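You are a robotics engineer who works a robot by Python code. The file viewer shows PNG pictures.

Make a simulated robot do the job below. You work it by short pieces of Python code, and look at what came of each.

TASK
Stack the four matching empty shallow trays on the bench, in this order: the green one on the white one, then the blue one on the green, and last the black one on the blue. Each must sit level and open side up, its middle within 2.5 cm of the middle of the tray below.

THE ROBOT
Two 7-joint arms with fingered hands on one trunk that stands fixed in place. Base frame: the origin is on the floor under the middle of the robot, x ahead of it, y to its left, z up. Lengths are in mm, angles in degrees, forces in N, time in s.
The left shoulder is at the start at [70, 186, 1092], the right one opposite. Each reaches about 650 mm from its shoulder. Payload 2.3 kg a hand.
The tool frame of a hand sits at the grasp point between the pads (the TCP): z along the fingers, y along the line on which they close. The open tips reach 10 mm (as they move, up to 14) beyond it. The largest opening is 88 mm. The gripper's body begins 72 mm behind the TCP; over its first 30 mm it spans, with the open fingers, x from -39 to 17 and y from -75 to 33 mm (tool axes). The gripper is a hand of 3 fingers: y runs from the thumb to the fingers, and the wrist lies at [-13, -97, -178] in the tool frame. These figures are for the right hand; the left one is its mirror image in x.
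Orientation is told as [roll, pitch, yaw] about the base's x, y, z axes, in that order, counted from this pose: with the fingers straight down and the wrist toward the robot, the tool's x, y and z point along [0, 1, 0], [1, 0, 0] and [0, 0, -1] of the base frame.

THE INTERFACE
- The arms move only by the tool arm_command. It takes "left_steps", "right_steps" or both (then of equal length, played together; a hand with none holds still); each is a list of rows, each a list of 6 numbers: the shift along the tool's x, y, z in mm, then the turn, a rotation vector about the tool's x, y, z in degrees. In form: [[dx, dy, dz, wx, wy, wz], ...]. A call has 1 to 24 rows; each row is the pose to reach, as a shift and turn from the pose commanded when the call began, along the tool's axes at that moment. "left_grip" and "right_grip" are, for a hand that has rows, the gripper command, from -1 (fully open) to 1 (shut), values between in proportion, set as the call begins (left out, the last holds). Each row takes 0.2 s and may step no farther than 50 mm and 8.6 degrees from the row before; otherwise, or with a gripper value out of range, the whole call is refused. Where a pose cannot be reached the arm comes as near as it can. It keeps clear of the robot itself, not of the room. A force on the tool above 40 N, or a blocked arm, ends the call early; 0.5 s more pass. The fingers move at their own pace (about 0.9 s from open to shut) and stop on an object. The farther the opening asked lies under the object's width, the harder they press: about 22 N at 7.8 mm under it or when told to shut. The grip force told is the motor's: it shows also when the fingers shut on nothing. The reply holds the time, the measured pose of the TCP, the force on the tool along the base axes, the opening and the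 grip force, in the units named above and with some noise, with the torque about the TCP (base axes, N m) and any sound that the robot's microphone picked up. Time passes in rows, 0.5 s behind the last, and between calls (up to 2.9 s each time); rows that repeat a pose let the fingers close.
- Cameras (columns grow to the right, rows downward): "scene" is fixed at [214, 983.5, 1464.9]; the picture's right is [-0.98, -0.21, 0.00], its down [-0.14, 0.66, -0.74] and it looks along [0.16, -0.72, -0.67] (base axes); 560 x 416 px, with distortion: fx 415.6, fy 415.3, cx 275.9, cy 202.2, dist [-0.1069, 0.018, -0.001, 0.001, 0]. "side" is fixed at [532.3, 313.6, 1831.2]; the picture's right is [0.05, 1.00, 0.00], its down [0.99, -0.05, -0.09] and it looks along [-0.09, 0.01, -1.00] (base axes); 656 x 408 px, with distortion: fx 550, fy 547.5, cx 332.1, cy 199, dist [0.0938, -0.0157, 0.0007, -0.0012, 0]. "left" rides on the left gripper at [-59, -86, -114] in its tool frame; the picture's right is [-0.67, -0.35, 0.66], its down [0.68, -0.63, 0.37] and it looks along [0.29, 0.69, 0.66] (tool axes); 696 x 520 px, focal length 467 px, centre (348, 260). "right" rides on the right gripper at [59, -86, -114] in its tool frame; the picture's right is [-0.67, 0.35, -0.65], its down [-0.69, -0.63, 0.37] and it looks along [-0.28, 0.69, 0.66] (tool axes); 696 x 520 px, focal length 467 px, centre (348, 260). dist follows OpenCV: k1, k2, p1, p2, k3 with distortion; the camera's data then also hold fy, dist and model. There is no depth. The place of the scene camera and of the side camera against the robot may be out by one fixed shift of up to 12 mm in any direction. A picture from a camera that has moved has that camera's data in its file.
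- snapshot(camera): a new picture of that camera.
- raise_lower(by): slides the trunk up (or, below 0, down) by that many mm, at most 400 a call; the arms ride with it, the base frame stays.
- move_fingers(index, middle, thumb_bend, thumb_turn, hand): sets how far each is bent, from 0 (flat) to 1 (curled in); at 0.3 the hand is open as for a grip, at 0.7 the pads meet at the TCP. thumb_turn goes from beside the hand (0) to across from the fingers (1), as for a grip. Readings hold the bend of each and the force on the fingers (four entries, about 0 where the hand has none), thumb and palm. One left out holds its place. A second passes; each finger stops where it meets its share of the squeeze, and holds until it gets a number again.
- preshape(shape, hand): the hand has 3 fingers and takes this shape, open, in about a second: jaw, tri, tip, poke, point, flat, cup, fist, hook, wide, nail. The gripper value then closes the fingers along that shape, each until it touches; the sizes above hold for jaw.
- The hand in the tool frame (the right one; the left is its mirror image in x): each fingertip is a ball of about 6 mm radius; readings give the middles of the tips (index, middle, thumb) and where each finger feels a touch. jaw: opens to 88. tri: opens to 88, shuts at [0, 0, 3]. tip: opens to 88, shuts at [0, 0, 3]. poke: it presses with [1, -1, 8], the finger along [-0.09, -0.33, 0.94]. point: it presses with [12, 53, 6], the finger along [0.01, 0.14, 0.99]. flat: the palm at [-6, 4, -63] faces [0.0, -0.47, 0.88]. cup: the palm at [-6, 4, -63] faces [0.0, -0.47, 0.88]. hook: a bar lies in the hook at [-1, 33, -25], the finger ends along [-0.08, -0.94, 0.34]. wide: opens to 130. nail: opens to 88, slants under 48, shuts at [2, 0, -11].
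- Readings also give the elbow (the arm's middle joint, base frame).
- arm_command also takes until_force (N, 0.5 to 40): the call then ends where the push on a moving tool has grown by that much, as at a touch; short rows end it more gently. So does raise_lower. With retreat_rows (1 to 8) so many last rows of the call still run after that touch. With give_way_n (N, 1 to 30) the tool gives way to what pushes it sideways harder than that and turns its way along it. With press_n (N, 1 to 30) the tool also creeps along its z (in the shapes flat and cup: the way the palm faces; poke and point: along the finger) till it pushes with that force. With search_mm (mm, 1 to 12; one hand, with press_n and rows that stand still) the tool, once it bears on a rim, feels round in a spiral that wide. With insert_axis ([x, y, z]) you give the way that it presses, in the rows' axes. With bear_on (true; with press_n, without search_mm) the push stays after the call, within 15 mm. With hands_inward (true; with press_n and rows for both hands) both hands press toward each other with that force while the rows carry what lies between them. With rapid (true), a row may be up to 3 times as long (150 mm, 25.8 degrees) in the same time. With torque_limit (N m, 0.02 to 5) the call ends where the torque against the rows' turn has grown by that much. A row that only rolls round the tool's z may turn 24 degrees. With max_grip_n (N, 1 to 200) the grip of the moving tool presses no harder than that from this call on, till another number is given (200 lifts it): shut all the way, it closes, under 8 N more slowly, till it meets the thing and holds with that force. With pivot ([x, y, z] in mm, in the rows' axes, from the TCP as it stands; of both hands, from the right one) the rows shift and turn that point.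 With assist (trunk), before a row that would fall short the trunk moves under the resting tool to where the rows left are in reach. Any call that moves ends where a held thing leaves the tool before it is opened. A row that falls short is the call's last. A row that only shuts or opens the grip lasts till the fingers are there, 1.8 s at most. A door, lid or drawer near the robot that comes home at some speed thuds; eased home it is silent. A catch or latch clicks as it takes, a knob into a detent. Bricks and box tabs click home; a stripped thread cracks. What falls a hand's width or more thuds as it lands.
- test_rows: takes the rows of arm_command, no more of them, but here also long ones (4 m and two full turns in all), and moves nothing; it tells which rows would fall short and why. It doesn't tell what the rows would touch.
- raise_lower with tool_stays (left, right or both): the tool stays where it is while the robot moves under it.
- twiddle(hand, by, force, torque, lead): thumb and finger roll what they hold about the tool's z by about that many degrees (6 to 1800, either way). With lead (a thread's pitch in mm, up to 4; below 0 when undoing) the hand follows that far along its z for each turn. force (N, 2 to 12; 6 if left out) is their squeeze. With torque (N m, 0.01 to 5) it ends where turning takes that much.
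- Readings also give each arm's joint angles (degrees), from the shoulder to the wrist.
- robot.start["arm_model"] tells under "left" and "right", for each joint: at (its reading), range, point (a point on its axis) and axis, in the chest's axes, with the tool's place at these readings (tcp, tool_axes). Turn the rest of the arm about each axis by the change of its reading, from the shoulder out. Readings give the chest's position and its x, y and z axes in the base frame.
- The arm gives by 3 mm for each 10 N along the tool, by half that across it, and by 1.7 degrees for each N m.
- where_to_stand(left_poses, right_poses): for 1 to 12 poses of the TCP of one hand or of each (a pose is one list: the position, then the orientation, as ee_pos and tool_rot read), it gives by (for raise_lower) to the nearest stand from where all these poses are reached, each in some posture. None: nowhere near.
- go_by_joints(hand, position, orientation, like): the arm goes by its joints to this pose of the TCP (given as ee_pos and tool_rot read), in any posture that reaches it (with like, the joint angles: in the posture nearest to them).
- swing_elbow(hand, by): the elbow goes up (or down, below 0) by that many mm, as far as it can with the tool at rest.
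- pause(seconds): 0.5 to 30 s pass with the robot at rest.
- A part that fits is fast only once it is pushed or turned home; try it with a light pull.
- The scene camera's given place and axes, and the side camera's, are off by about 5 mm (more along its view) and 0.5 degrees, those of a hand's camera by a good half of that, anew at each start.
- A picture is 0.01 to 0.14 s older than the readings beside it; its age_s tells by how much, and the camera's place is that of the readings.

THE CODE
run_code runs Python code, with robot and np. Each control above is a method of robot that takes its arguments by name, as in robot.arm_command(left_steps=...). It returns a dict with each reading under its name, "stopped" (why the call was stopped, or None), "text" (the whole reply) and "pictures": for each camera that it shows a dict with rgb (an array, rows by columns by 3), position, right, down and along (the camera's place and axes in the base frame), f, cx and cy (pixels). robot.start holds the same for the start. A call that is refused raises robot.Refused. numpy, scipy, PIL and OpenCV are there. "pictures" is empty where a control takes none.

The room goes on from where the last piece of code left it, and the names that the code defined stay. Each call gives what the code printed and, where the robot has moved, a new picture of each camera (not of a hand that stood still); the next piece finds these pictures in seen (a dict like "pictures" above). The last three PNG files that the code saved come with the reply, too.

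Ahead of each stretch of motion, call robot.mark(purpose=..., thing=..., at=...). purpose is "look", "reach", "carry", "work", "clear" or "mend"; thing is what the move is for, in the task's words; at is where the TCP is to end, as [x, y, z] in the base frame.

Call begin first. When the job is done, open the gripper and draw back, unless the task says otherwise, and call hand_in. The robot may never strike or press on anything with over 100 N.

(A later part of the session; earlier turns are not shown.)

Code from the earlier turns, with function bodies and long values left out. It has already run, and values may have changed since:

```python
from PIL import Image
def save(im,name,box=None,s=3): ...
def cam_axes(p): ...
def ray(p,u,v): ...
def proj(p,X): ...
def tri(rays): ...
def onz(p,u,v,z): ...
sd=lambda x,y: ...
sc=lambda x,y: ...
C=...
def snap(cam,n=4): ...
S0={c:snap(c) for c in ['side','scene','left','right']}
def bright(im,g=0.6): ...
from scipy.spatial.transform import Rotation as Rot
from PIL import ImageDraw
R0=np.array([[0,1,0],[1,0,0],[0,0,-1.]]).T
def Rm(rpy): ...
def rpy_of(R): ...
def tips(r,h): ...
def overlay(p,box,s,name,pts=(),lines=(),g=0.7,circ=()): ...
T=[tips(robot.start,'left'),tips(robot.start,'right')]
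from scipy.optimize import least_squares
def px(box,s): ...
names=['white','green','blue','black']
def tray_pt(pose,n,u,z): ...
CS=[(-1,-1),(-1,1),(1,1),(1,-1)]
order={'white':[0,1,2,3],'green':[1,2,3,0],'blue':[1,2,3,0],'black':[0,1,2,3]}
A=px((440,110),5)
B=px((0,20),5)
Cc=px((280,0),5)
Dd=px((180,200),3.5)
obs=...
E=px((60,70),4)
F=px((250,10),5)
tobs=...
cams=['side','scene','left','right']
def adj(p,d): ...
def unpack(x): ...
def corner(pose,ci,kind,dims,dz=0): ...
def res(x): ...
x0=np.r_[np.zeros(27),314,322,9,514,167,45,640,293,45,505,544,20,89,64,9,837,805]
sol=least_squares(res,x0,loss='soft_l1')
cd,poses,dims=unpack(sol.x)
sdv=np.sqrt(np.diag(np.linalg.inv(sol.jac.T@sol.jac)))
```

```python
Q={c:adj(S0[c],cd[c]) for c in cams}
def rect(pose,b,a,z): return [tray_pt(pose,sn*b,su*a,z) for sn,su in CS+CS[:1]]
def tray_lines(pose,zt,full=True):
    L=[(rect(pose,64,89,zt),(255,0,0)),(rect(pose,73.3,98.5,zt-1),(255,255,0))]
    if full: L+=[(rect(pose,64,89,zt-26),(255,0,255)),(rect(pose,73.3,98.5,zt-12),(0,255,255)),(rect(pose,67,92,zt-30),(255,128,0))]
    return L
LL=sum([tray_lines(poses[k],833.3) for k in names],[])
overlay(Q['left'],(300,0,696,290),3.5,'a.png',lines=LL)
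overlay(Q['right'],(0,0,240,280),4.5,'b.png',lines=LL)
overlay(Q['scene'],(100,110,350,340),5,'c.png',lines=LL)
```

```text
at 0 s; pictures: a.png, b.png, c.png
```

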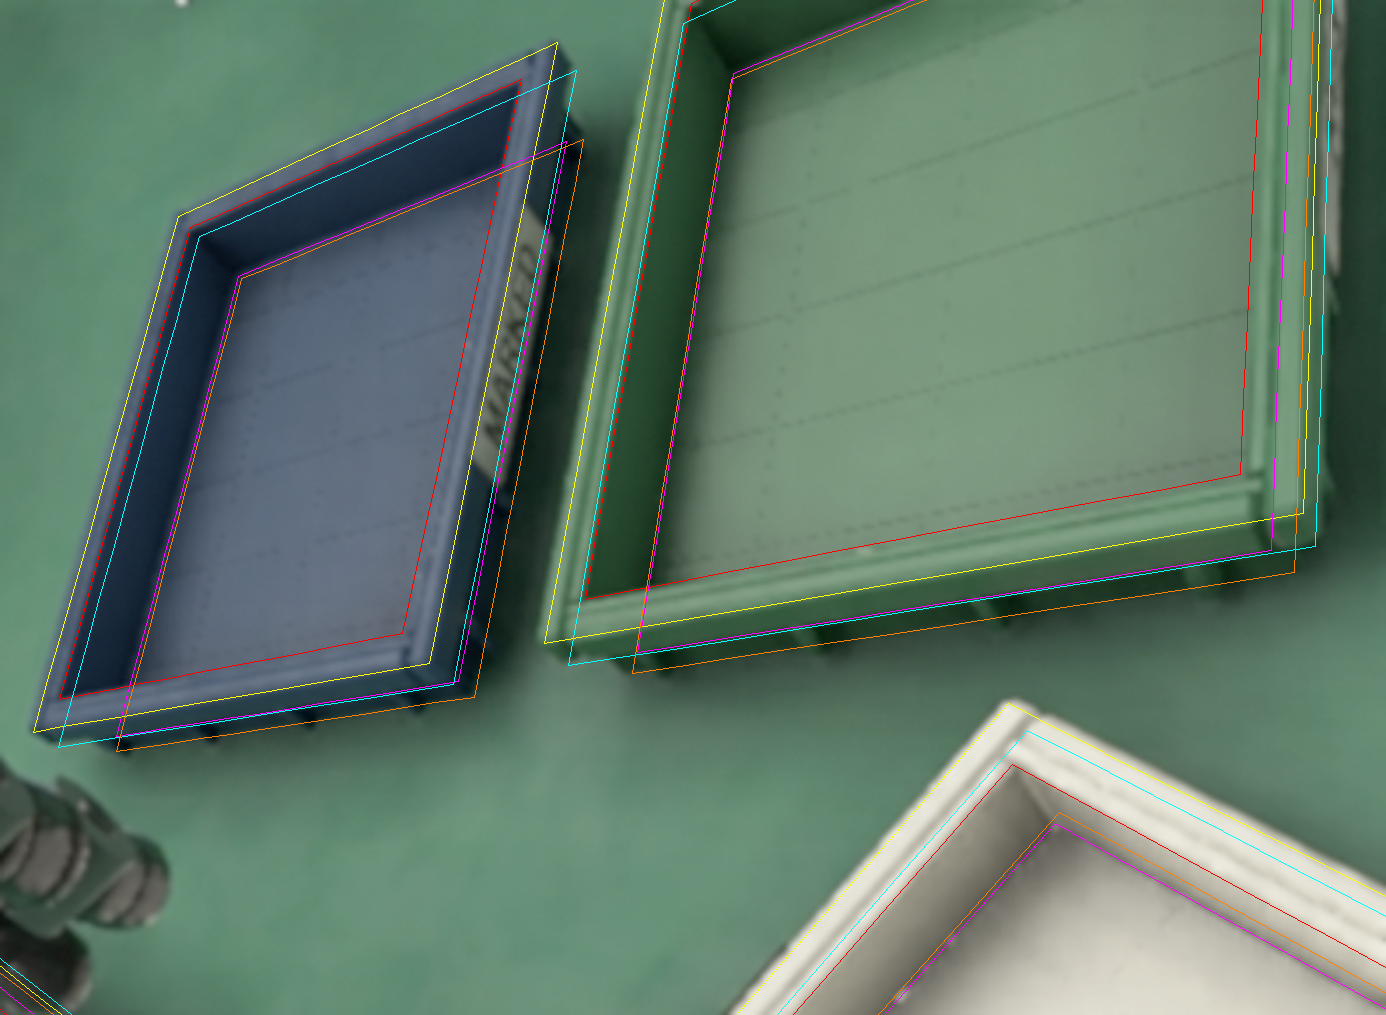

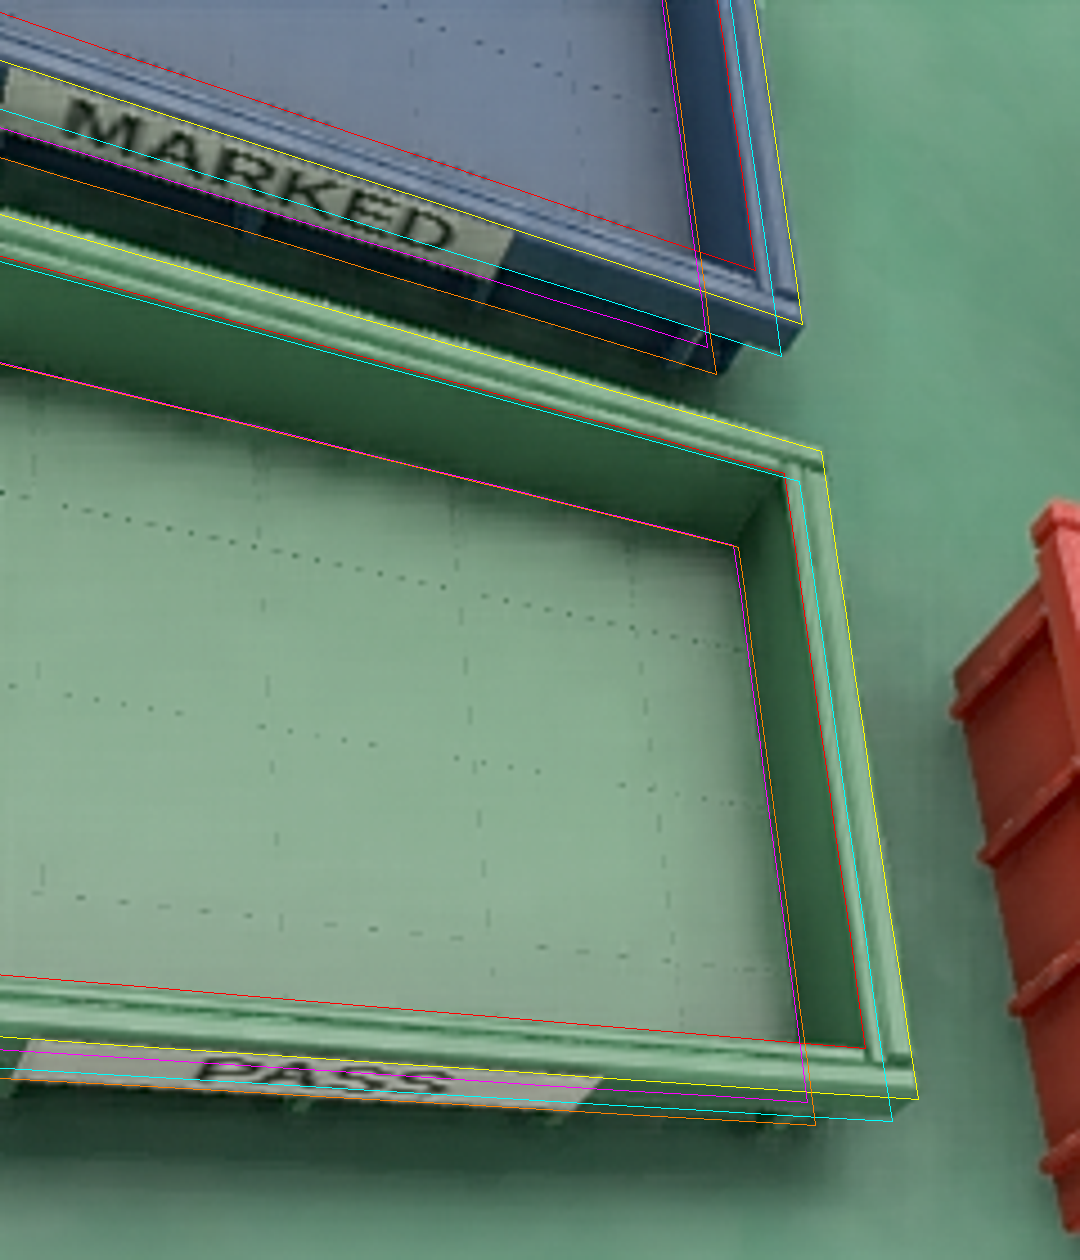

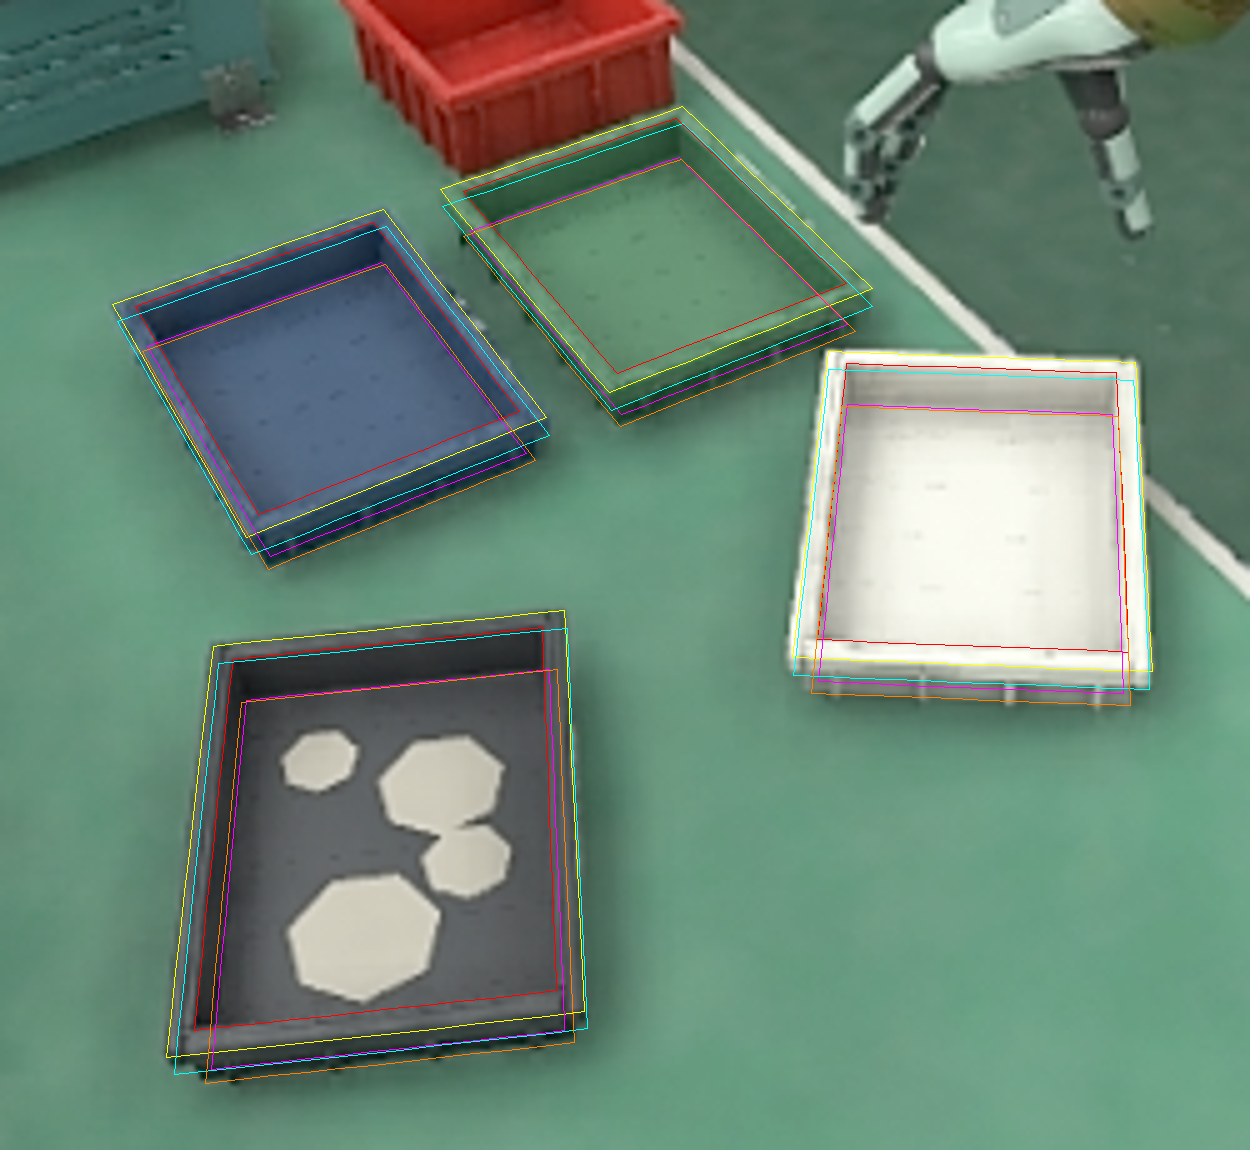

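```python
from scipy.spatial.transform import Slerp
from scipy.interpolate import CubicSpline, PchipInterpolator
last=robot.start
def pose_of(r,h='left'): return np.array(r[h+'_ee_pos'],float),Rm(r[h+'_tool_rot'])
def rows_for(p0,R0_,ps,Rs):
    return [list(map(float,np.r_[R0_.T@(p-p0),np.degrees(Rot.from_matrix(R0_.T@R).as_rotvec())])) for p,R in zip(ps,Rs)]
TH=14
def grasp_pose(pose,zt,n=-68.7,dz=-4.5,th=TH): return tray_pt(pose,n,0,zt+dz),Rm([0,-th,pose[2]])
ZT=833.3
G={k:grasp_pose(poses[k],ZT) for k in names}
PL=[grasp_pose(poses['white'],ZT+30*i) for i in (1,2,3)]
up=lambda P_,d:(P_[0]+[0,0,d],P_[1])
allp=[G['green'],G['blue'],G['black'],up(G['blue'],90),up(G['black'],120)]+PL+[up(PL[2],50)]
print([np.r_[p,rpy_of(R)].round(1) for p,R in allp])
print(robot.where_to_stand(left_poses=[list(map(float,np.r_[p,rpy_of(R)])) for p,R in allp])['text'])
p0,Rr=pose_of(last)
seq=[up(G['green'],50),G['green'],up(G['green'],60),up(PL[0],30),PL[0],up(PL[0],50),up(G['blue'],50),G['blue'],up(G['blue'],90),up(PL[1],30),PL[1],up(PL[1],50),up(G['black'],110),G['black'],up(G['black'],120),up(PL[2],30),PL[2],up(PL[2],60)]
rows=rows_for(p0,Rr,*zip(*seq))
pr,RR=pose_of(last,'right')
rrows=rows_for(pr,RR,[np.array([340,-190,1055.])]*len(seq),[RR]*len(seq))
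try:
    t=robot.test_rows(left_steps=rows,right_steps=rrows); print(t['text'])
except robot.Refused as e: print(e)
```

```text
[array([456.8, 120.6, 828.8,   0. , -14. ,  44.9]), array([583.6, 247. , 828.8,   0. , -14. ,  44.9]), array([433.3, 522.9, 828.8,   0. , -14. ,  20.4]), array([583.6, 247. , 918.8,   0. , -14. ,  44.9]), array([433.3, 522.9, 948.8,   0. , -14. ,  20.4]), array([238.5, 314.7, 858.8,   0. , -14. ,   9. ]), array([238.5, 314.7, 888.8,   0. , -14. ,   9. ]), array([238.5, 314.7, 918.8,   0. , -14. ,   9. ]), array([238.5, 314.7, 968.8,   0. , -14. ,   9. ])]
by: None
left hand would fall short: row 1, 4, 5, 6, 7, 10, 11, 12, 13, 16, 17, 18 (row 1: the arm would meet the robot's body; short by 186.0 mm and 30.0 degrees; the last pose is in reach with the trunk moved by -100.0 mm; with assist the robot looks for a place from which the rows are in reach)
left fingertips at the last pose, as now bent (base frame): [[285.0, 317.0, 988.0], [284.0, 331.0, 987.0], [190.0, 307.0, 965.0]]
right fingertips at the last pose, as now bent (base frame): [[388.0, -185.0, 1053.0], [389.0, -199.0, 1052.0], [289.0, -190.0, 1054.0]]
at 0 s; pictures: scene, side
```

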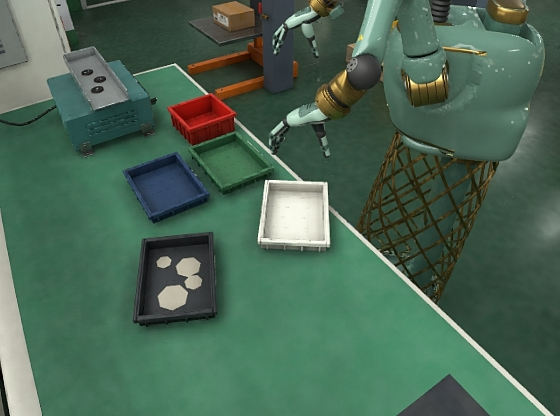

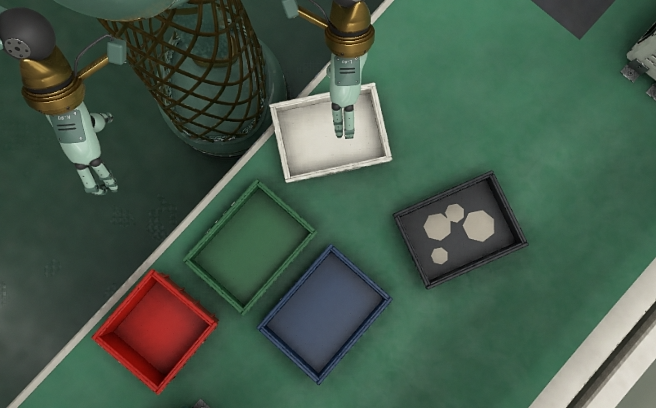

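```python
AM=robot.start['arm_model']
CH0=np.array(robot.start['chest position']); CA=np.array(robot.start['chest axes']).T
def fk(q,h='left',dz=0):
    m=AM[h]; R=np.eye(3); t=np.zeros(3); pts=[]
    for i in range(7):
        p=np.array(m['point'][i]); a=np.array(m['axis'][i]); a=a/np.linalg.norm(a)
        pts.append(R@p+t)
        Ri=Rot.from_rotvec(a*np.radians(q[i]-m['at'][i])).as_matrix()
        t=R@(p-Ri@p)+t; R=R@Ri
    tcp=R@np.array(m['tcp'])+t; Rt=R@np.array(m['tool_axes']).T
    o=CH0+[0,0,dz]
    return CA@tcp+o,CA@Rt,np.array(pts)@CA.T+o
print(fk(AM['left']['at']))
def ik_all(p,R,h='left',dz=0,n=40,seed=0):
    rg=np.array(AM[h]['range']); rs=np.random.RandomState(seed); out=[]
    def f(q):
        a,b,_=fk(q,h,dz); return np.r_[a-p,200*Rot.from_matrix(b@R.T).as_rotvec()]
    for i in range(n):
        s=least_squares(f,rs.uniform(rg[:,0],rg[:,1]),bounds=(rg[:,0],rg[:,1]),max_nfev=60)
        if np.abs(s.fun).max()<1: out.append(s.x)
    return out
def wts(Ps,h='left'):
    return robot.where_to_stand(**{h+'_poses':[list(map(float,np.r_[p,rpy_of(R)])) for p,R in Ps]})['text']
for nm,Pp in zip(['g','b','k','b+','k+','p1','p2','p3','p3+'],allp): print(nm,wts([Pp]))
for nm,Pp in [('g',G['green']),('b',G['blue']),('k',G['black']),('p1',PL[0])]:
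    print(nm)
    for q in sorted(ik_all(*Pp,n=14),key=lambda q:q[0]): 
        pts=fk(q)[2]; print(q.round(0),pts[3].round(0),pts[5].round(0))
```

```text
(array([ 293.92,  341.51, 1003.4 ]), array([[ 0.,  1.,  0.],
       [ 1., -0., -0.],
       [-0.,  0., -1.]]), array([[  68.77,  132.21, 1092.95],
       [  68.76,  185.91, 1092.96],
       [  91.09,  180.63, 1157.59],
       [ 153.81,  188.39, 1306.56],
       [ 176.  ,  249.45, 1276.87],
       [ 196.54,  354.39, 1180.92],
       [ 229.79,  354.32, 1137.11]]))
g by: 0.0
b by: -100.0
k by: -100.0
b+ by: 0.0
k+ by: 0.0
p1 by: 100.0
p2 by: 100.0
p3 by: -200.0
p3+ by: -200.0
g
[  40.    7.  128.   91.  162. -111.   81.] [226. 197. 925.] [351.  33. 978.]
[ 41.   8. 126.  91. -16. 111. -97.] [228. 199. 928.] [351.  33. 978.]
[ 90.  11.  61.  91.  50.  95. -46.] [ 297.  211. 1081.] [351.  33. 978.]
[113. -15.  23.  91. -98. -61. 150.] [ 278.  118. 1159.] [351.  33. 978.]
[116. -22.  16.  91.  89.  52. -29.] [ 267.   93. 1164.] [351.  33. 978.]
b
[  83.  -23.  -66.   44. -154.   27. -118.] [ 285.  116. 1056.] [478. 159. 978.]
[ 83. -23. -64.  44.  24. -27.  63.] [ 285.  117. 1057.] [478. 159. 978.]
[  85.  -22.  -59.   44. -164.   26. -113.] [ 286.  119. 1061.] [478. 159. 978.]
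[ 89.  11.  44.  44.  65.  55. -77.] [ 296.  215. 1073.] [478. 159. 978.]
[ 91. -16. -35.  44. -24. -27.  87.] [ 293.  135. 1079.] [478. 159. 978.]
[ 94.   4.  21.  44.  85.  46. -74.] [ 298.  194. 1087.] [478. 159. 978.]
k
[  22.   39. -147.   64.   37.   58.  155.] [151. 340. 943.] [300. 487. 978.]
[  22.   75.  147.   64. -104.  -24.    7.] [ 113.  404. 1035.] [300. 487. 978.]
[  37.   27. -125.   64. -163.  -67.  -44.] [196. 305. 943.] [300. 487. 978.]
[  38.   26. -124.   64. -164.  -67.  -45.] [199. 303. 944.] [300. 487. 978.]
[100.  34. -40.  64. -57.  43.  67.] [ 250.  327. 1108.] [300. 487. 978.]
[105.  75.  33.  64. -57.  -3.  -8.] [ 142.  404. 1093.] [300. 487. 978.]
[107.  74.  29.  64. -40.  -3. -23.] [ 144.  403. 1095.] [300. 487. 978.]
[108.  74.  27.  64. -30.  -2. -33.] [ 145.  403. 1096.] [300. 487. 978.]
p1
at 0 s; pictures: scene, side
```

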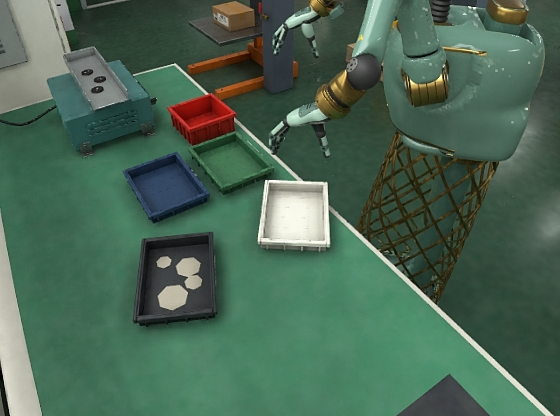

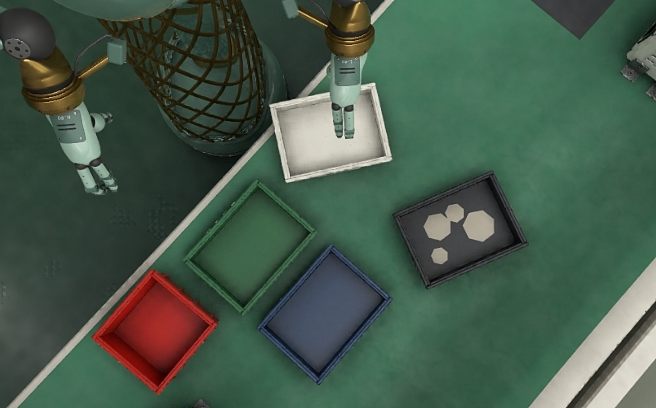

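```python
import time
def rot(a,t):
    c,s=np.cos(t),np.sin(t); x,y,z=a; C_=1-c
    return np.array([[c+x*x*C_,x*y*C_-z*s,x*z*C_+y*s],[y*x*C_+z*s,c+y*y*C_,y*z*C_-x*s],[z*x*C_-y*s,z*y*C_+x*s,c+z*z*C_]])
MP={h:(np.array(AM[h]['point']),np.array([np.array(a)/np.linalg.norm(a) for a in AM[h]['axis']]),np.array(AM[h]['at']),np.array(AM[h]['range'])) for h in AM}
def fkj(q,h='left',dz=0):
    Pn,Ax,at,_=MP[h]; R=CA.copy(); t=CH0+[4.5,1,dz-1]; pts=np.zeros((7,3)); ax=np.zeros((7,3))
    for i in range(7):
        pts[i]=R@Pn[i]+t; ax[i]=R@Ax[i]; Ri=rot(Ax[i],np.radians(q[i]-at[i])); t=R@(Pn[i]-Ri@Pn[i])+t; R=R@Ri
    tcp=R@np.array(AM[h]['tcp'])+t; Rt=R@np.array(AM[h]['tool_axes']).T
    J=np.vstack([np.cross(ax,tcp-pts).T,200*ax.T])*np.pi/180
    return tcp,Rt,pts,J
def ik(p,R,q,h='left',dz=0,it=60,null=0.0):
    rg=MP[h][3]; q=np.array(q,float)
    for i in range(it):
        a,b,pts,J=fkj(q,h,dz); e=np.r_[p-a,200*Rot.from_matrix(R@b.T).as_rotvec()]
        if np.abs(e).max()<.2 and (null==0 or i>3): break
        w=np.ones(7)
        for _ in range(3):
            Jw=J*w; dq=w*(Jw.T@np.linalg.solve(Jw@Jw.T+.02*np.eye(6),e))
            if null:
                mid=rg.mean(1);half=(rg[:,1]-rg[:,0])/2; g=-((q-mid)/half)**7*null
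                dq+=w*(g*w-Jw.T@np.linalg.solve(Jw@Jw.T+.02*np.eye(6),Jw@(g*w)))
            bad=((q<=rg[:,0]+1e-6)&(dq<0))|((q>=rg[:,1]-1e-6)&(dq>0))
            if not bad.any(): break
            w[bad]=0
        dq*=min(1,15/max(1e-9,np.abs(dq).max())); q=np.clip(q+dq,rg[:,0],rg[:,1])
    return q,np.abs(e).max(),pts
def sols(Pp,dz,n=40):
    rs=np.random.RandomState(0); rg=MP['left'][3]; out=[]
    for i in range(n):
        q,e,pts=ik(*Pp,rs.uniform(rg[:,0],rg[:,1]),dz=dz,it=40)
        if e<.5: out.append((q,pts[3],pts[5]))
    return sorted(out,key=lambda s:s[0][0])
for nm,Pp,dz in [('p1',PL[0],100),('p1',PL[0],190),('p3',PL[2],190),('p3',PL[2],-200),('p1',PL[0],-250)]:
    print(nm,dz)
    for q,e,w in sols(Pp,dz,30): print(' ',q.round(0),e.round(0),w.round(0))
```

```text
p1 100
  [-53.  99. 147. 132. 130. -66. 140.] [ 103.  415. 1190.] [ 101.  306. 1008.]
  [ -51.    5. -145.  132.   44.   39.  160.] [ -91.  219. 1034.] [ 101.  306. 1008.]
  [ -49.    2. -144.  132.   46.   42.  156.] [ -86.  208. 1028.] [ 101.  306. 1008.]
  [ -44.   -4. -140.  132. -131.  -48.  -32.] [ -74.  186. 1015.] [ 101.  306. 1008.]
  [-44.  97. 139. 132. 130. -64. 138.] [  95.  416. 1190.] [ 101.  306. 1008.]
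  [ -40.   -8. -136.  132.   50.   52.  143.] [ -62.  169. 1007.] [ 101.  306. 1008.]
  [ 35.  95.  65. 132. -50.  58. -48.] [  66.  417. 1186.] [ 101.  306. 1008.]
  [  44.  -19.  -56.  132. -159. -112. -107.] [ 219.  130. 1024.] [ 101.  306. 1008.]
  [  48.  -17.  -53.  132. -162. -114. -112.] [ 230.  139. 1031.] [ 101.  306. 1008.]
  [  49.  -16.  -52.  132. -163. -114. -113.] [ 233.  141. 1033.] [ 101.  306. 1008.]
  [ 63.  97.  39. 132. -50.  54. -51.] [  52.  416. 1183.] [ 101.  306. 1008.]
  [ 71.   9. -32. 132. -13. 115.  27.] [ 279.  236. 1101.] [ 101.  306. 1008.]
  [ 84. 104.  23. 132. 131. -48. 122.] [  25.  411. 1176.] [ 101.  306. 1008.]
  [ 89.  42. -20. 132. -39.  97.  -9.] [ 236.  347. 1167.] [ 101.  306. 1008.]
  [101. 123.  17. 132. 142. -33.  98.] [ -39.  383. 1148.] [ 101.  306. 1008.]
  [106.  70. -19. 132. -49.  75. -32.] [ 147.  405. 1190.] [ 101.  306. 1008.]
  [108. 136.  19. 132. 159. -26.  72.] [ -72.  351. 1123.] [ 101.  306. 1008.]
  [ 113.  147.   22.  132.    2.   24. -137.] [ -90.  319. 1099.] [ 101.  306. 1008.]
  [128.  81. -33. 132. 130. -66. 139.] [ 102.  415. 1190.] [ 101.  306. 1008.]
  [163.  85. -65. 132. 129. -61. 135.] [  82.  417. 1188.] [ 101.  306. 1008.]
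  [169.  85. -72. 132. -51.  61. -45.] [  80.  417. 1188.] [ 101.  306. 1008.]
p1 190
  [-39.  65. 147. 107. 120. -42. 127.] [  20.  389. 1186.] [ 101.  306. 1008.]
  [ -39.   -2. -147.  107.   60.   31.  128.] [ -56.  191. 1092.] [ 101.  306. 1008.]
  [ -39.   -2. -147.  107.   60.   31.  128.] [ -56.  191. 1092.] [ 101.  306. 1008.]
  [-39.  65. 147. 107. 120. -42. 127.] [  20.  389. 1186.] [ 101.  306. 1008.]
  [ -39.   -2. -147.  107. -120.  -31.  -52.] [ -56.  190. 1092.] [ 101.  306. 1008.]
  [ -39.   -3. -147.  107. -120.  -31.  -53.] [ -55.  189. 1091.] [ 101.  306. 1008.]
  [ -34.   -9. -139.  107.   60.   39.  119.] [ -39.  165. 1083.] [ 101.  306. 1008.]
  [  8.  74.  87. 107. -55.  59. -40.] [  84.  400. 1197.] [ 101.  306. 1008.]
  [  39.  -16.  -50.  107. -156.  -96. -121.] [ 203.  142. 1097.] [ 101.  306. 1008.]
  [ 43.  69.  44. 107. -50.  69. -31.] [ 129.  394. 1199.] [ 101.  306. 1008.]
  [  44.  -11.  -42.  107. -163.  -99. -128.] [ 220.  160. 1107.] [ 101.  306. 1008.]
  [  45.  -10.  -42.  107. -163.  -99. -129.] [ 222.  163. 1108.] [ 101.  306. 1008.]
  [ 57.  60.  23. 107. -45.  77. -23.] [ 164.  380. 1197.] [ 101.  306. 1008.]
  [ 57.  59.  21. 107. -44.  78. -22.] [ 168.  378. 1196.] [ 101.  306. 1008.]
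  [ 58.  11. -21. 107.  -7. 102.  24.] [ 250.  240. 1145.] [ 101.  306. 1008.]
  [ 58.  58.  21. 107. 136. -79. 159.] [ 170.  377. 1196.] [ 101.  306. 1008.]
  [ 61.  23. -12. 107. -18.  99.  11.] [ 246.  280. 1162.] [ 101.  306. 1008.]
  [129. 147.   5. 107. 143. -13.  75.] [ -61.  313. 1145.] [ 101.  306. 1008.]
  [129. 136.  -5. 107. 125. -22. 103.] [ -42.  344. 1160.] [ 101.  306. 1008.]
  [133. 123. -19. 107. 120. -34. 120.] [  -6.  375. 1177.] [ 101.  306. 1008.]
  [151. 110. -47. 107. 121. -48. 131.] [  40.  395. 1191.] [ 101.  306. 1008.]
  [152. 110. -48. 107. -59.  48. -48.] [  42.  396. 1191.] [ 101.  306. 1008.]
p3 190
  [ -47.    2. -147.  124.   47.   36.  151.] [ -82.  207. 1113.] [ 101.  306. 1068.]
  [ -47.    2. -147.  124.   48.   36.  151.] [ -81.  207. 1113.] [ 101.  306. 1068.]
  [ -46.    0. -146.  124. -131.  -37.  -32.] [ -78.  200. 1110.] [ 101.  306. 1068.]
  [-45.  86. 144. 124. 128. -57. 132.] [  65.  414. 1247.] [ 101.  306. 1068.]
  [ -43.   -4. -142.  124. -130.  -42.  -38.] [ -70.  184. 1102.] [ 101.  306. 1068.]
  [ -38.  -10. -137.  124.   52.   48.  136.] [ -55.  164. 1093.] [ 101.  306. 1068.]
  [-31.  87. 130. 124. 128. -58. 133.] [  70.  414. 1248.] [ 101.  306. 1068.]
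  [ 40.  87.  57. 124. -52.  61. -44.] [  84.  414. 1250.] [ 101.  306. 1068.]
  [  45.  -17.  -51.  124. -160. -108. -115.] [ 222.  137. 1114.] [ 101.  306. 1068.]
  [  45.  -17.  -51.  124. -160. -108. -115.] [ 223.  138. 1114.] [ 101.  306. 1068.]
  [  48.  -14.  -48.  124. -163. -109. -119.] [ 232.  146. 1120.] [ 101.  306. 1068.]
  [ 66.  85.  28. 124. -51.  63. -42.] [  94.  414. 1251.] [ 101.  306. 1068.]
  [ 67.  10. -28. 124. -11. 111.  26.] [ 271.  238. 1177.] [ 101.  306. 1068.]
  [ 77.  33. -16. 124. -30. 102.   0.] [ 252.  316. 1217.] [ 101.  306. 1068.]
  [ 84.  71.   2. 124. -48.  75. -31.] [ 146.  403. 1252.] [ 101.  306. 1068.]
  [111. 107.  -4. 124. 129. -46. 121.] [  18.  405. 1236.] [ 101.  306. 1068.]
  [112. 126.   7. 124. 137. -30.  98.] [ -41.  373. 1210.] [ 101.  306. 1068.]
  [113. 103.  -8. 124. 128. -49. 125.] [  33.  410. 1241.] [ 101.  306. 1068.]
  [116. 141.  14. 124. 159. -21.  67.] [ -74.  335. 1185.] [ 101.  306. 1068.]
  [ 118.  147.   16.  124.   -7.   20. -132.] [ -83.  317. 1174.] [ 101.  306. 1068.]
  [158.  93. -60. 124. 128. -58. 134.] [  72.  414. 1248.] [ 101.  306. 1068.]
  [168.  93. -70. 124. -52.  59. -46.] [  74.  414. 1249.] [ 101.  306. 1068.]
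p3 -200
  [ -66.   79.  -38.  134.  -74. -108.   42.] [ 38. 414. 896.] [ 101.  306. 1068.]
  [ -66.   79.  -38.  134.  106.  109. -138.] [ 38. 414. 896.] [ 101.  306. 1068.]
  [ -66.   79.  -38.  134.  106.  109. -138.] [ 39. 414. 896.] [ 101.  306. 1068.]
  [ -66.   79.  -39.  134.  -74. -109.   42.] [ 39. 414. 896.] [ 101.  306. 1068.]
  [ -61.   80.  -43.  134.  -74. -110.   43.] [ 43. 415. 895.] [ 101.  306. 1068.]
  [ 140.  -22. -119.  134. -107.  104.   71.] [ 205.  120. 1068.] [ 101.  306. 1068.]
  [ 143.  -23. -116.  134. -108.  101.   71.] [ 198.  117. 1072.] [ 101.  306. 1068.]
  [ 146.   97.  113.  134.  104.  115. -136.] [ 62. 417. 891.] [ 101.  306. 1068.]
p1 -250
  [ -66.   75.  -41.  137.  -74. -105.   41.] [ 26. 412. 840.] [ 101.  306. 1008.]
  [ -66.   75.  -41.  137.  -74. -105.   41.] [ 26. 412. 840.] [ 101.  306. 1008.]
  [ -66.   75.  -41.  137.  106.  105. -139.] [ 26. 412. 840.] [ 101.  306. 1008.]
  [ -66.   75.  -41.  137.  106.  105. -139.] [ 26. 412. 840.] [ 101.  306. 1008.]
  [ -57.   77.  -48.  137.  -75. -108.   42.] [ 36. 414. 837.] [ 101.  306. 1008.]
  [ 143.  -23. -115.  137. -107.  100.   69.] [ 198.  117. 1022.] [ 101.  306. 1008.]
at 0 s; pictures: none, as the robot has not moved
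```

```python
def path(keys,n,ease=True):
    """smooth path through key poses, n rows, eased at both ends"""
    Pk=np.array([k[0] for k in keys]); Rk=Rot.from_matrix(np.array([k[1] for k in keys]))
    d=[np.hypot(np.linalg.norm(Pk[i+1]-Pk[i]),3*np.degrees((Rk[i+1]*Rk[i].inv()).magnitude()))+1e-6 for i in range(len(keys)-1)]
    s=np.r_[0,np.cumsum(d)]/sum(d); t=np.arange(1,n+1)/n
    if ease: t=0.35*t+0.65*(0.5-0.5*np.cos(np.pi*t))
    t=np.clip(t,0,1); s[-1]=1
    rv=(Rk*Rk[0].inv()).as_rotvec()
    f=PchipInterpolator(s,np.c_[Pk,rv]) ; V=f(t)
    return [v[:3] for v in V],[(Rot.from_rotvec(v[3:])*Rk[0]).as_matrix() for v in V]
def test(**kw):
    try: print(robot.test_rows(**kw)['text'])
    except robot.Refused as e: print('refused',e)
Lp=pose_of(last); Rp=pose_of(last,'right')
ps,Rs=path([Lp,up(G['green'],45)],14)
rows=rows_for(*Lp,ps+[G['green'][0]],Rs+[G['green'][1]])
test(left_steps=rows)
for tgt in ([340,-190,1055.],[300,-280,1040.]):
    pr,Rr=path([Rp,(np.array(tgt),Rp[1])],8); pr+=[pr[-1]]*7; Rr+=[Rr[-1]]*7
    test(left_steps=rows,right_steps=rows_for(*Rp,pr,Rr))
q=np.array(last['left_joint angles'])
for p,R in zip(ps,Rs):
    q,e,pts=ik(p,R,q,null=3); print(q.round(0),round(e,1),pts[3].round(0),pts[5].round(0))
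```

```text
left hand would fall short: row 6 (row 6: the arm would meet the robot's body; short by 7.0 mm and 1.0 degrees; another posture of the arm reaches the last pose; with assist the robot looks for a place from which the rows are in reach)
left fingertips at the last pose, as now bent (base frame): [[493.0, 151.0, 838.0], [484.0, 162.0, 837.0], [421.0, 86.0, 815.0]]
left hand would fall short: row 6 (row 6: the arm would meet the robot's body; short by 7.0 mm and 1.0 degrees; another posture of the arm reaches the last pose; with assist the robot looks for a place from which the rows are in reach)
left fingertips at the last pose, as now bent (base frame): [[493.0, 151.0, 838.0], [484.0, 162.0, 837.0], [421.0, 86.0, 815.0]]
right fingertips at the last pose, as now bent (base frame): [[388.0, -185.0, 1053.0], [389.0, -199.0, 1052.0], [289.0, -190.0, 1054.0]]
left hand would fall short: row 6 (row 6: the arm would meet the robot's body; short by 7.0 mm and 1.0 degrees; another posture of the arm reaches the last pose; with assist the robot looks for a place from which the rows are in reach)
left fingertips at the last pose, as now bent (base frame): [[493.0, 151.0, 838.0], [484.0, 162.0, 837.0], [421.0, 86.0, 815.0]]
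right fingertips at the last pose, as now bent (base frame): [[348.0, -275.0, 1037.0], [349.0, -289.0, 1036.0], [249.0, -280.0, 1038.0]]
[ 159.   -7.  -61.  132. -101.   52.   68.] 0.0 [ 166.  180. 1302.] [ 205.  346. 1175.]
[157. -10. -59. 135. -94.  50.  67.] 0.0 [ 172.  168. 1299.] [ 211.  330. 1167.]
[156. -14. -54. 138. -86.  48.  66.] 0.0 [ 178.  151. 1294.] [ 218.  310. 1158.]
[155. -18. -48. 141. -75.  45.  66.] 0.0 [ 183.  132. 1287.] [ 228.  285. 1146.]
[154. -22. -39. 143. -62.  40.  66.] 0.0 [ 184.  114. 1280.] [ 239.  257. 1133.]
[156. -23. -26. 143. -43.  30.  59.] 0.0 [ 180.  108. 1280.] [ 251.  227. 1118.]
[155. -23. -14. 141. -16.  23.  45.] 0.0 [ 183.  103. 1276.] [ 265.  195. 1103.]
[153. -23.  -4. 136.  18.  21.  21.] 0.0 [ 191.   99. 1269.] [ 280.  163. 1087.]
[149. -23.   4. 130.  51.  23.  -3.] 0.0 [ 202.   98. 1260.] [ 295.  133. 1073.]
[144. -21.  10. 122.  72.  30. -19.] 0.0 [ 217.  100. 1250.] [ 310.  105. 1059.]
[139. -21.  14. 115.  83.  37. -26.] 0.0 [ 230.  100. 1236.] [ 324.   80. 1046.]
[134. -20.  17. 108.  89.  44. -30.] 0.0 [ 242.  102. 1222.] [ 335.   59. 1036.]
[129. -19.  20. 102.  91.  50. -33.] 0.0 [ 252.  104. 1210.] [ 344.   43. 1028.]
[126. -18.  22.  98.  92.  55. -34.] 0.0 [ 260.  107. 1200.] [ 351.   33. 1023.]
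at 0 s; pictures: scene, side
```

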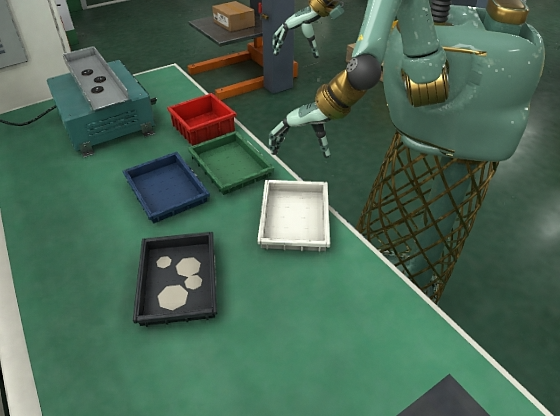

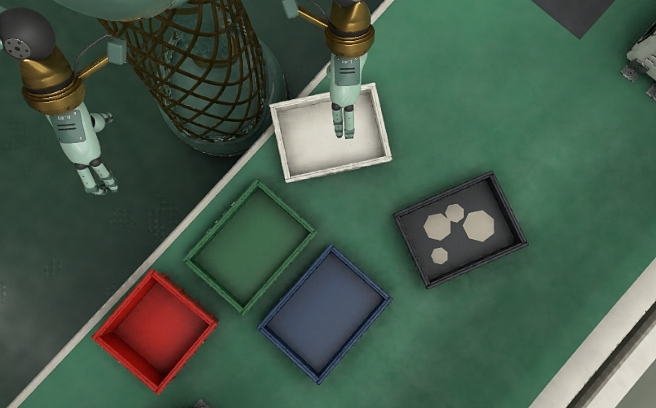

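```python
via=(np.array([425,265,945.]),Rm([0,-6,20]))
ps,Rs=path([Lp,via,up(G['green'],40)],12)
rows=rows_for(*Lp,ps,Rs)
pr,Rr=path([Rp,(np.array([340,-180,1055.]),Rp[1])],7); pr+=[pr[-1]]*5; Rr+=[Rr[-1]]*5
rrows=rows_for(*Rp,pr,Rr)
test(left_steps=rows,right_steps=rrows)
def steps(rows):
    r=np.vstack([np.zeros(6),rows]); return np.linalg.norm(np.diff(r[:,:3],axis=0),axis=1).max().round(1),max(np.degrees((Rot.from_rotvec(np.radians(r[i+1,3:]))*Rot.from_rotvec(np.radians(r[i,3:])).inv()).magnitude()) for i in range(len(rows))).round(1)
print(steps(rows),steps(rrows))
q=np.array(last['left_joint angles'])
def sim(ps,Rs,q,dz,every=1):
    for i,(p,R) in enumerate(zip(ps,Rs)):
        q,e,pts=ik(p,R,q,dz=dz,null=3)
        if i%every==every-1 or e>1: print(p.round(0),q.round(0),round(e,1),pts[3].round(0),pts[5].round(0))
    return q
q=sim(ps+[G['green'][0]],Rs+[G['green'][1]],q,0)
print('carry')
p2,R2=path([up(G['green'],120),(np.array([370,260,925.]),Rm([0,-14,25])),up(PL[0],20)],12)
q=sim(p2,R2,q,120)
```

```text
left hand would fall short: row 7 (row 7: the arm would meet the robot's body; short by 31.0 mm and 5.0 degrees; another posture of the arm reaches the last pose; with assist the robot looks for a place from which the rows are in reach)
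left fingertips at the last pose, as now bent (base frame): [[493.0, 151.0, 878.0], [484.0, 161.0, 877.0], [421.0, 86.0, 855.0]]
right fingertips at the last pose, as now bent (base frame): [[388.0, -175.0, 1053.0], [389.0, -189.0, 1052.0], [289.0, -180.0, 1054.0]]
(np.float64(33.5), np.float64(5.4)) (np.float64(37.8), np.float64(0.0))
[313. 338. 998.] [ 158.   -6.  -60.  129. -100.   51.   69.] 0.0 [ 171.  183. 1300.] [ 214.  349. 1175.]
[334. 331. 991.] [155.  -8. -56. 129. -93.  49.  71.] 0.0 [ 183.  174. 1293.] [ 233.  337. 1167.]
[360. 319. 982.] [151. -11. -51. 128. -85.  46.  74.] 0.0 [ 196.  161. 1284.] [ 256.  319. 1156.]
[388. 303. 971.] [148. -15. -44. 127. -75.  40.  77.] 0.0 [ 208.  145. 1274.] [ 280.  295. 1142.]
[411. 284. 957.] [145. -19. -37. 125. -65.  34.  79.] 0.0 [ 215.  126. 1262.] [ 301.  266. 1126.]
[427. 261. 943.] [144. -22. -29. 125. -50.  26.  76.] 0.0 [ 218.  110. 1254.] [ 314.  232. 1109.]
[437. 235. 927.] [144. -23. -18. 123. -17.  16.  53.] 0.1 [ 218.  104. 1251.] [ 324.  194. 1090.]
[446. 207. 912.] [142. -23.  -7. 119.  40.  16.   5.] 0.1 [ 222.  100. 1245.] [ 333.  154. 1071.]
[452. 179. 897.] [139. -22.   3. 114.  74.  25. -22.] 0.0 [ 231.  100. 1235.] [ 340.  114. 1054.]
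[455. 154. 885.] [134. -21.  11. 108.  86.  37. -30.] 0.0 [ 242.  100. 1222.] [ 345.   79. 1038.]
[457. 134. 875.] [129. -21.  16. 102.  92.  46. -33.] 0.0 [ 250.   98. 1209.] [ 349.   51. 1026.]
[457. 121. 869.] [126. -21.  20.  97.  93.  52. -34.] 0.0 [ 258.   99. 1197.] [ 351.   33. 1018.]
[457. 121. 829.] [116. -21.  18.  93.  87.  54. -28.] 0.0 [ 273.   99. 1164.] [351.  33. 978.]
carry
[452. 134. 948.] [116. -18.  18.  98.  81.  54. -25.] 0.0 [ 276.  111. 1289.] [ 344.   49. 1097.]
[445. 154. 946.] [118. -14.  17. 104.  71.  54. -19.] 0.0 [ 279.  125. 1294.] [ 333.   74. 1095.]
[433. 179. 943.] [118. -10.  14. 112.  59.  54. -11.] 0.0 [ 282.  143. 1299.] [ 317.  105. 1093.]
[418. 206. 939.] [118.  -5.   9. 120.  45.  57.  -4.] 0.0 [ 285.  164. 1299.] [ 297.  140. 1088.]
[398. 233. 933.] [117.   1.   4. 127.  30.  62.   2.] 0.0 [ 288.  189. 1294.] [ 273.  175. 1083.]
[376. 255. 927.] [114.   6.  -2. 132.  16.  68.   6.] 0.0 [ 290.  212. 1284.] [ 247.  206. 1076.]
[351. 273. 919.] [110.  11.  -9. 135.   4.  76.   8.] 0.0 [ 291.  233. 1268.] [ 219.  234. 1068.]
[324. 289. 910.] [104.  15. -15. 137.  -7.  84.  10.] 0.0 [ 291.  252. 1245.] [ 190.  258. 1059.]
[296. 300. 900.] [ 98.  19. -20. 137. -16.  92.   9.] 0.0 [ 288.  269. 1219.] [ 161.  277. 1049.]
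[272. 308. 891.] [ 91.  23. -23. 135. -22.  99.   8.] 0.0 [ 281.  283. 1194.] [ 135.  291. 1040.]
[252. 313. 884.] [ 85.  26. -24. 134. -27. 104.   6.] 0.0 [ 273.  295. 1175.] [ 115.  300. 1033.]
[239. 315. 879.] [ 82.  28. -24. 132. -30. 106.   4.] 0.0 [ 265.  304. 1163.] [ 101.  306. 1028.]
at 0 s; pictures: scene, side
```

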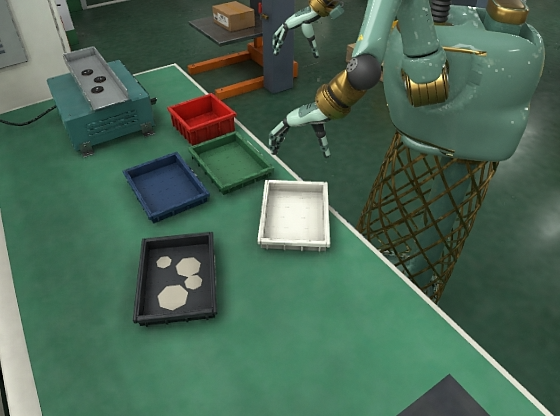

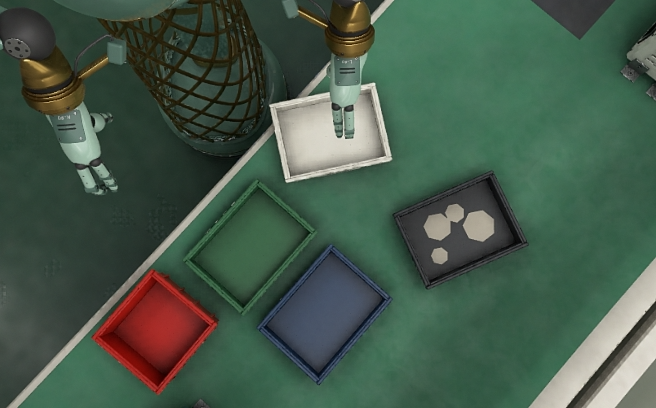

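```python
for v,r in [([400,290,900],[0,-14,10]),([400,290,900],[0,-14,25]),([420,310,910],[0,-14,40]),([380,280,890],[0,-14,20]),([450,280,900],[0,-14,20]),([430,230,920],[0,-14,5])]:
    via=(np.array(v,float),Rm(r))
    ps,Rs=path([Lp,via,up(G['green'],40)],14)
    rows=rows_for(*Lp,ps,Rs)
    print(v,r,robot.test_rows(left_steps=rows)['text'].split('\n')[0])
q0=np.array(last['left_joint angles'])
qg,e,pts=ik(*up(G['green'],40),[100,5,48,95,60,82,-42]); print(qg,e,pts[3])
for t in np.linspace(0,1,9):
    a,b,pts,_=fkj(q0+(qg-q0)*t); print(a.round(0),rpy_of(b).round(0),pts[3].round(0))
```

```text
[400, 290, 900] [0, -14, 10] left hand would fall short: row 10 (row 10: the arm would meet the robot's body; short by 18.0 mm and 4.0 degrees; another posture of the arm reaches the last pose; with assist the robot looks for a place from which the rows are in reach)
[400, 290, 900] [0, -14, 25] left hand would fall short: row 9 (row 9: the arm would meet the robot's body; short by 19.0 mm and 2.0 degrees; another posture of the arm reaches the last pose; with assist the robot looks for a place from which the rows are in reach)
[420, 310, 910] [0, -14, 40] left hand would fall short: row 7 (row 7: the arm would meet the robot's body; short by 11.0 mm and 2.0 degrees; another posture of the arm reaches the last pose; with assist the robot looks for a place from which the rows are in reach)
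[380, 280, 890] [0, -14, 20] left hand would fall short: row 10 (row 10: the arm would meet the robot's body; short by 29.0 mm and 4.0 degrees; another posture of the arm reaches the last pose; with assist the robot looks for a place from which the rows are in reach)
[450, 280, 900] [0, -14, 20] left hand would fall short: row 9 (row 9: the arm would meet the robot's body; short by 13.0 mm and 2.0 degrees; another posture of the arm reaches the last pose; with assist the robot looks for a place from which the rows are in reach)
[430, 230, 920] [0, -14, 5] left hand would fall short: row 9 (row 9: the arm would meet the robot's body; short by 6.0 mm and 1.0 degrees; another posture of the arm reaches the last pose; with assist the robot looks for a place from which the rows are in reach)
[106.3    6.84  50.74  97.16  64.96  87.78 -40.85] 0.024943742448598982 [ 297.36  196.64 1142.41]
[ 298.  342. 1002.] [-0. -0. -0.] [ 158.  189. 1306.]
[382. 295. 998.] [ -0. -12. -12.] [ 187.  192. 1292.]
[451. 238. 998.] [ -0. -26. -19.] [ 213.  193. 1274.]
[ 503.  186. 1003.] [ -1. -40. -19.] [ 236.  194. 1255.]
[ 538.  152. 1007.] [ -6. -51.  -9.] [ 255.  194. 1233.]
[556. 140. 998.] [-15. -54.  10.] [ 270.  194. 1211.]
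[552. 142. 967.] [-19. -48.  29.] [ 282.  194. 1188.]
[520. 140. 918.] [-13. -34.  40.] [ 291.  195. 1165.]
[457. 121. 869.] [ -0. -14.  45.] [ 297.  197. 1142.]
at 0 s; pictures: scene, side
```

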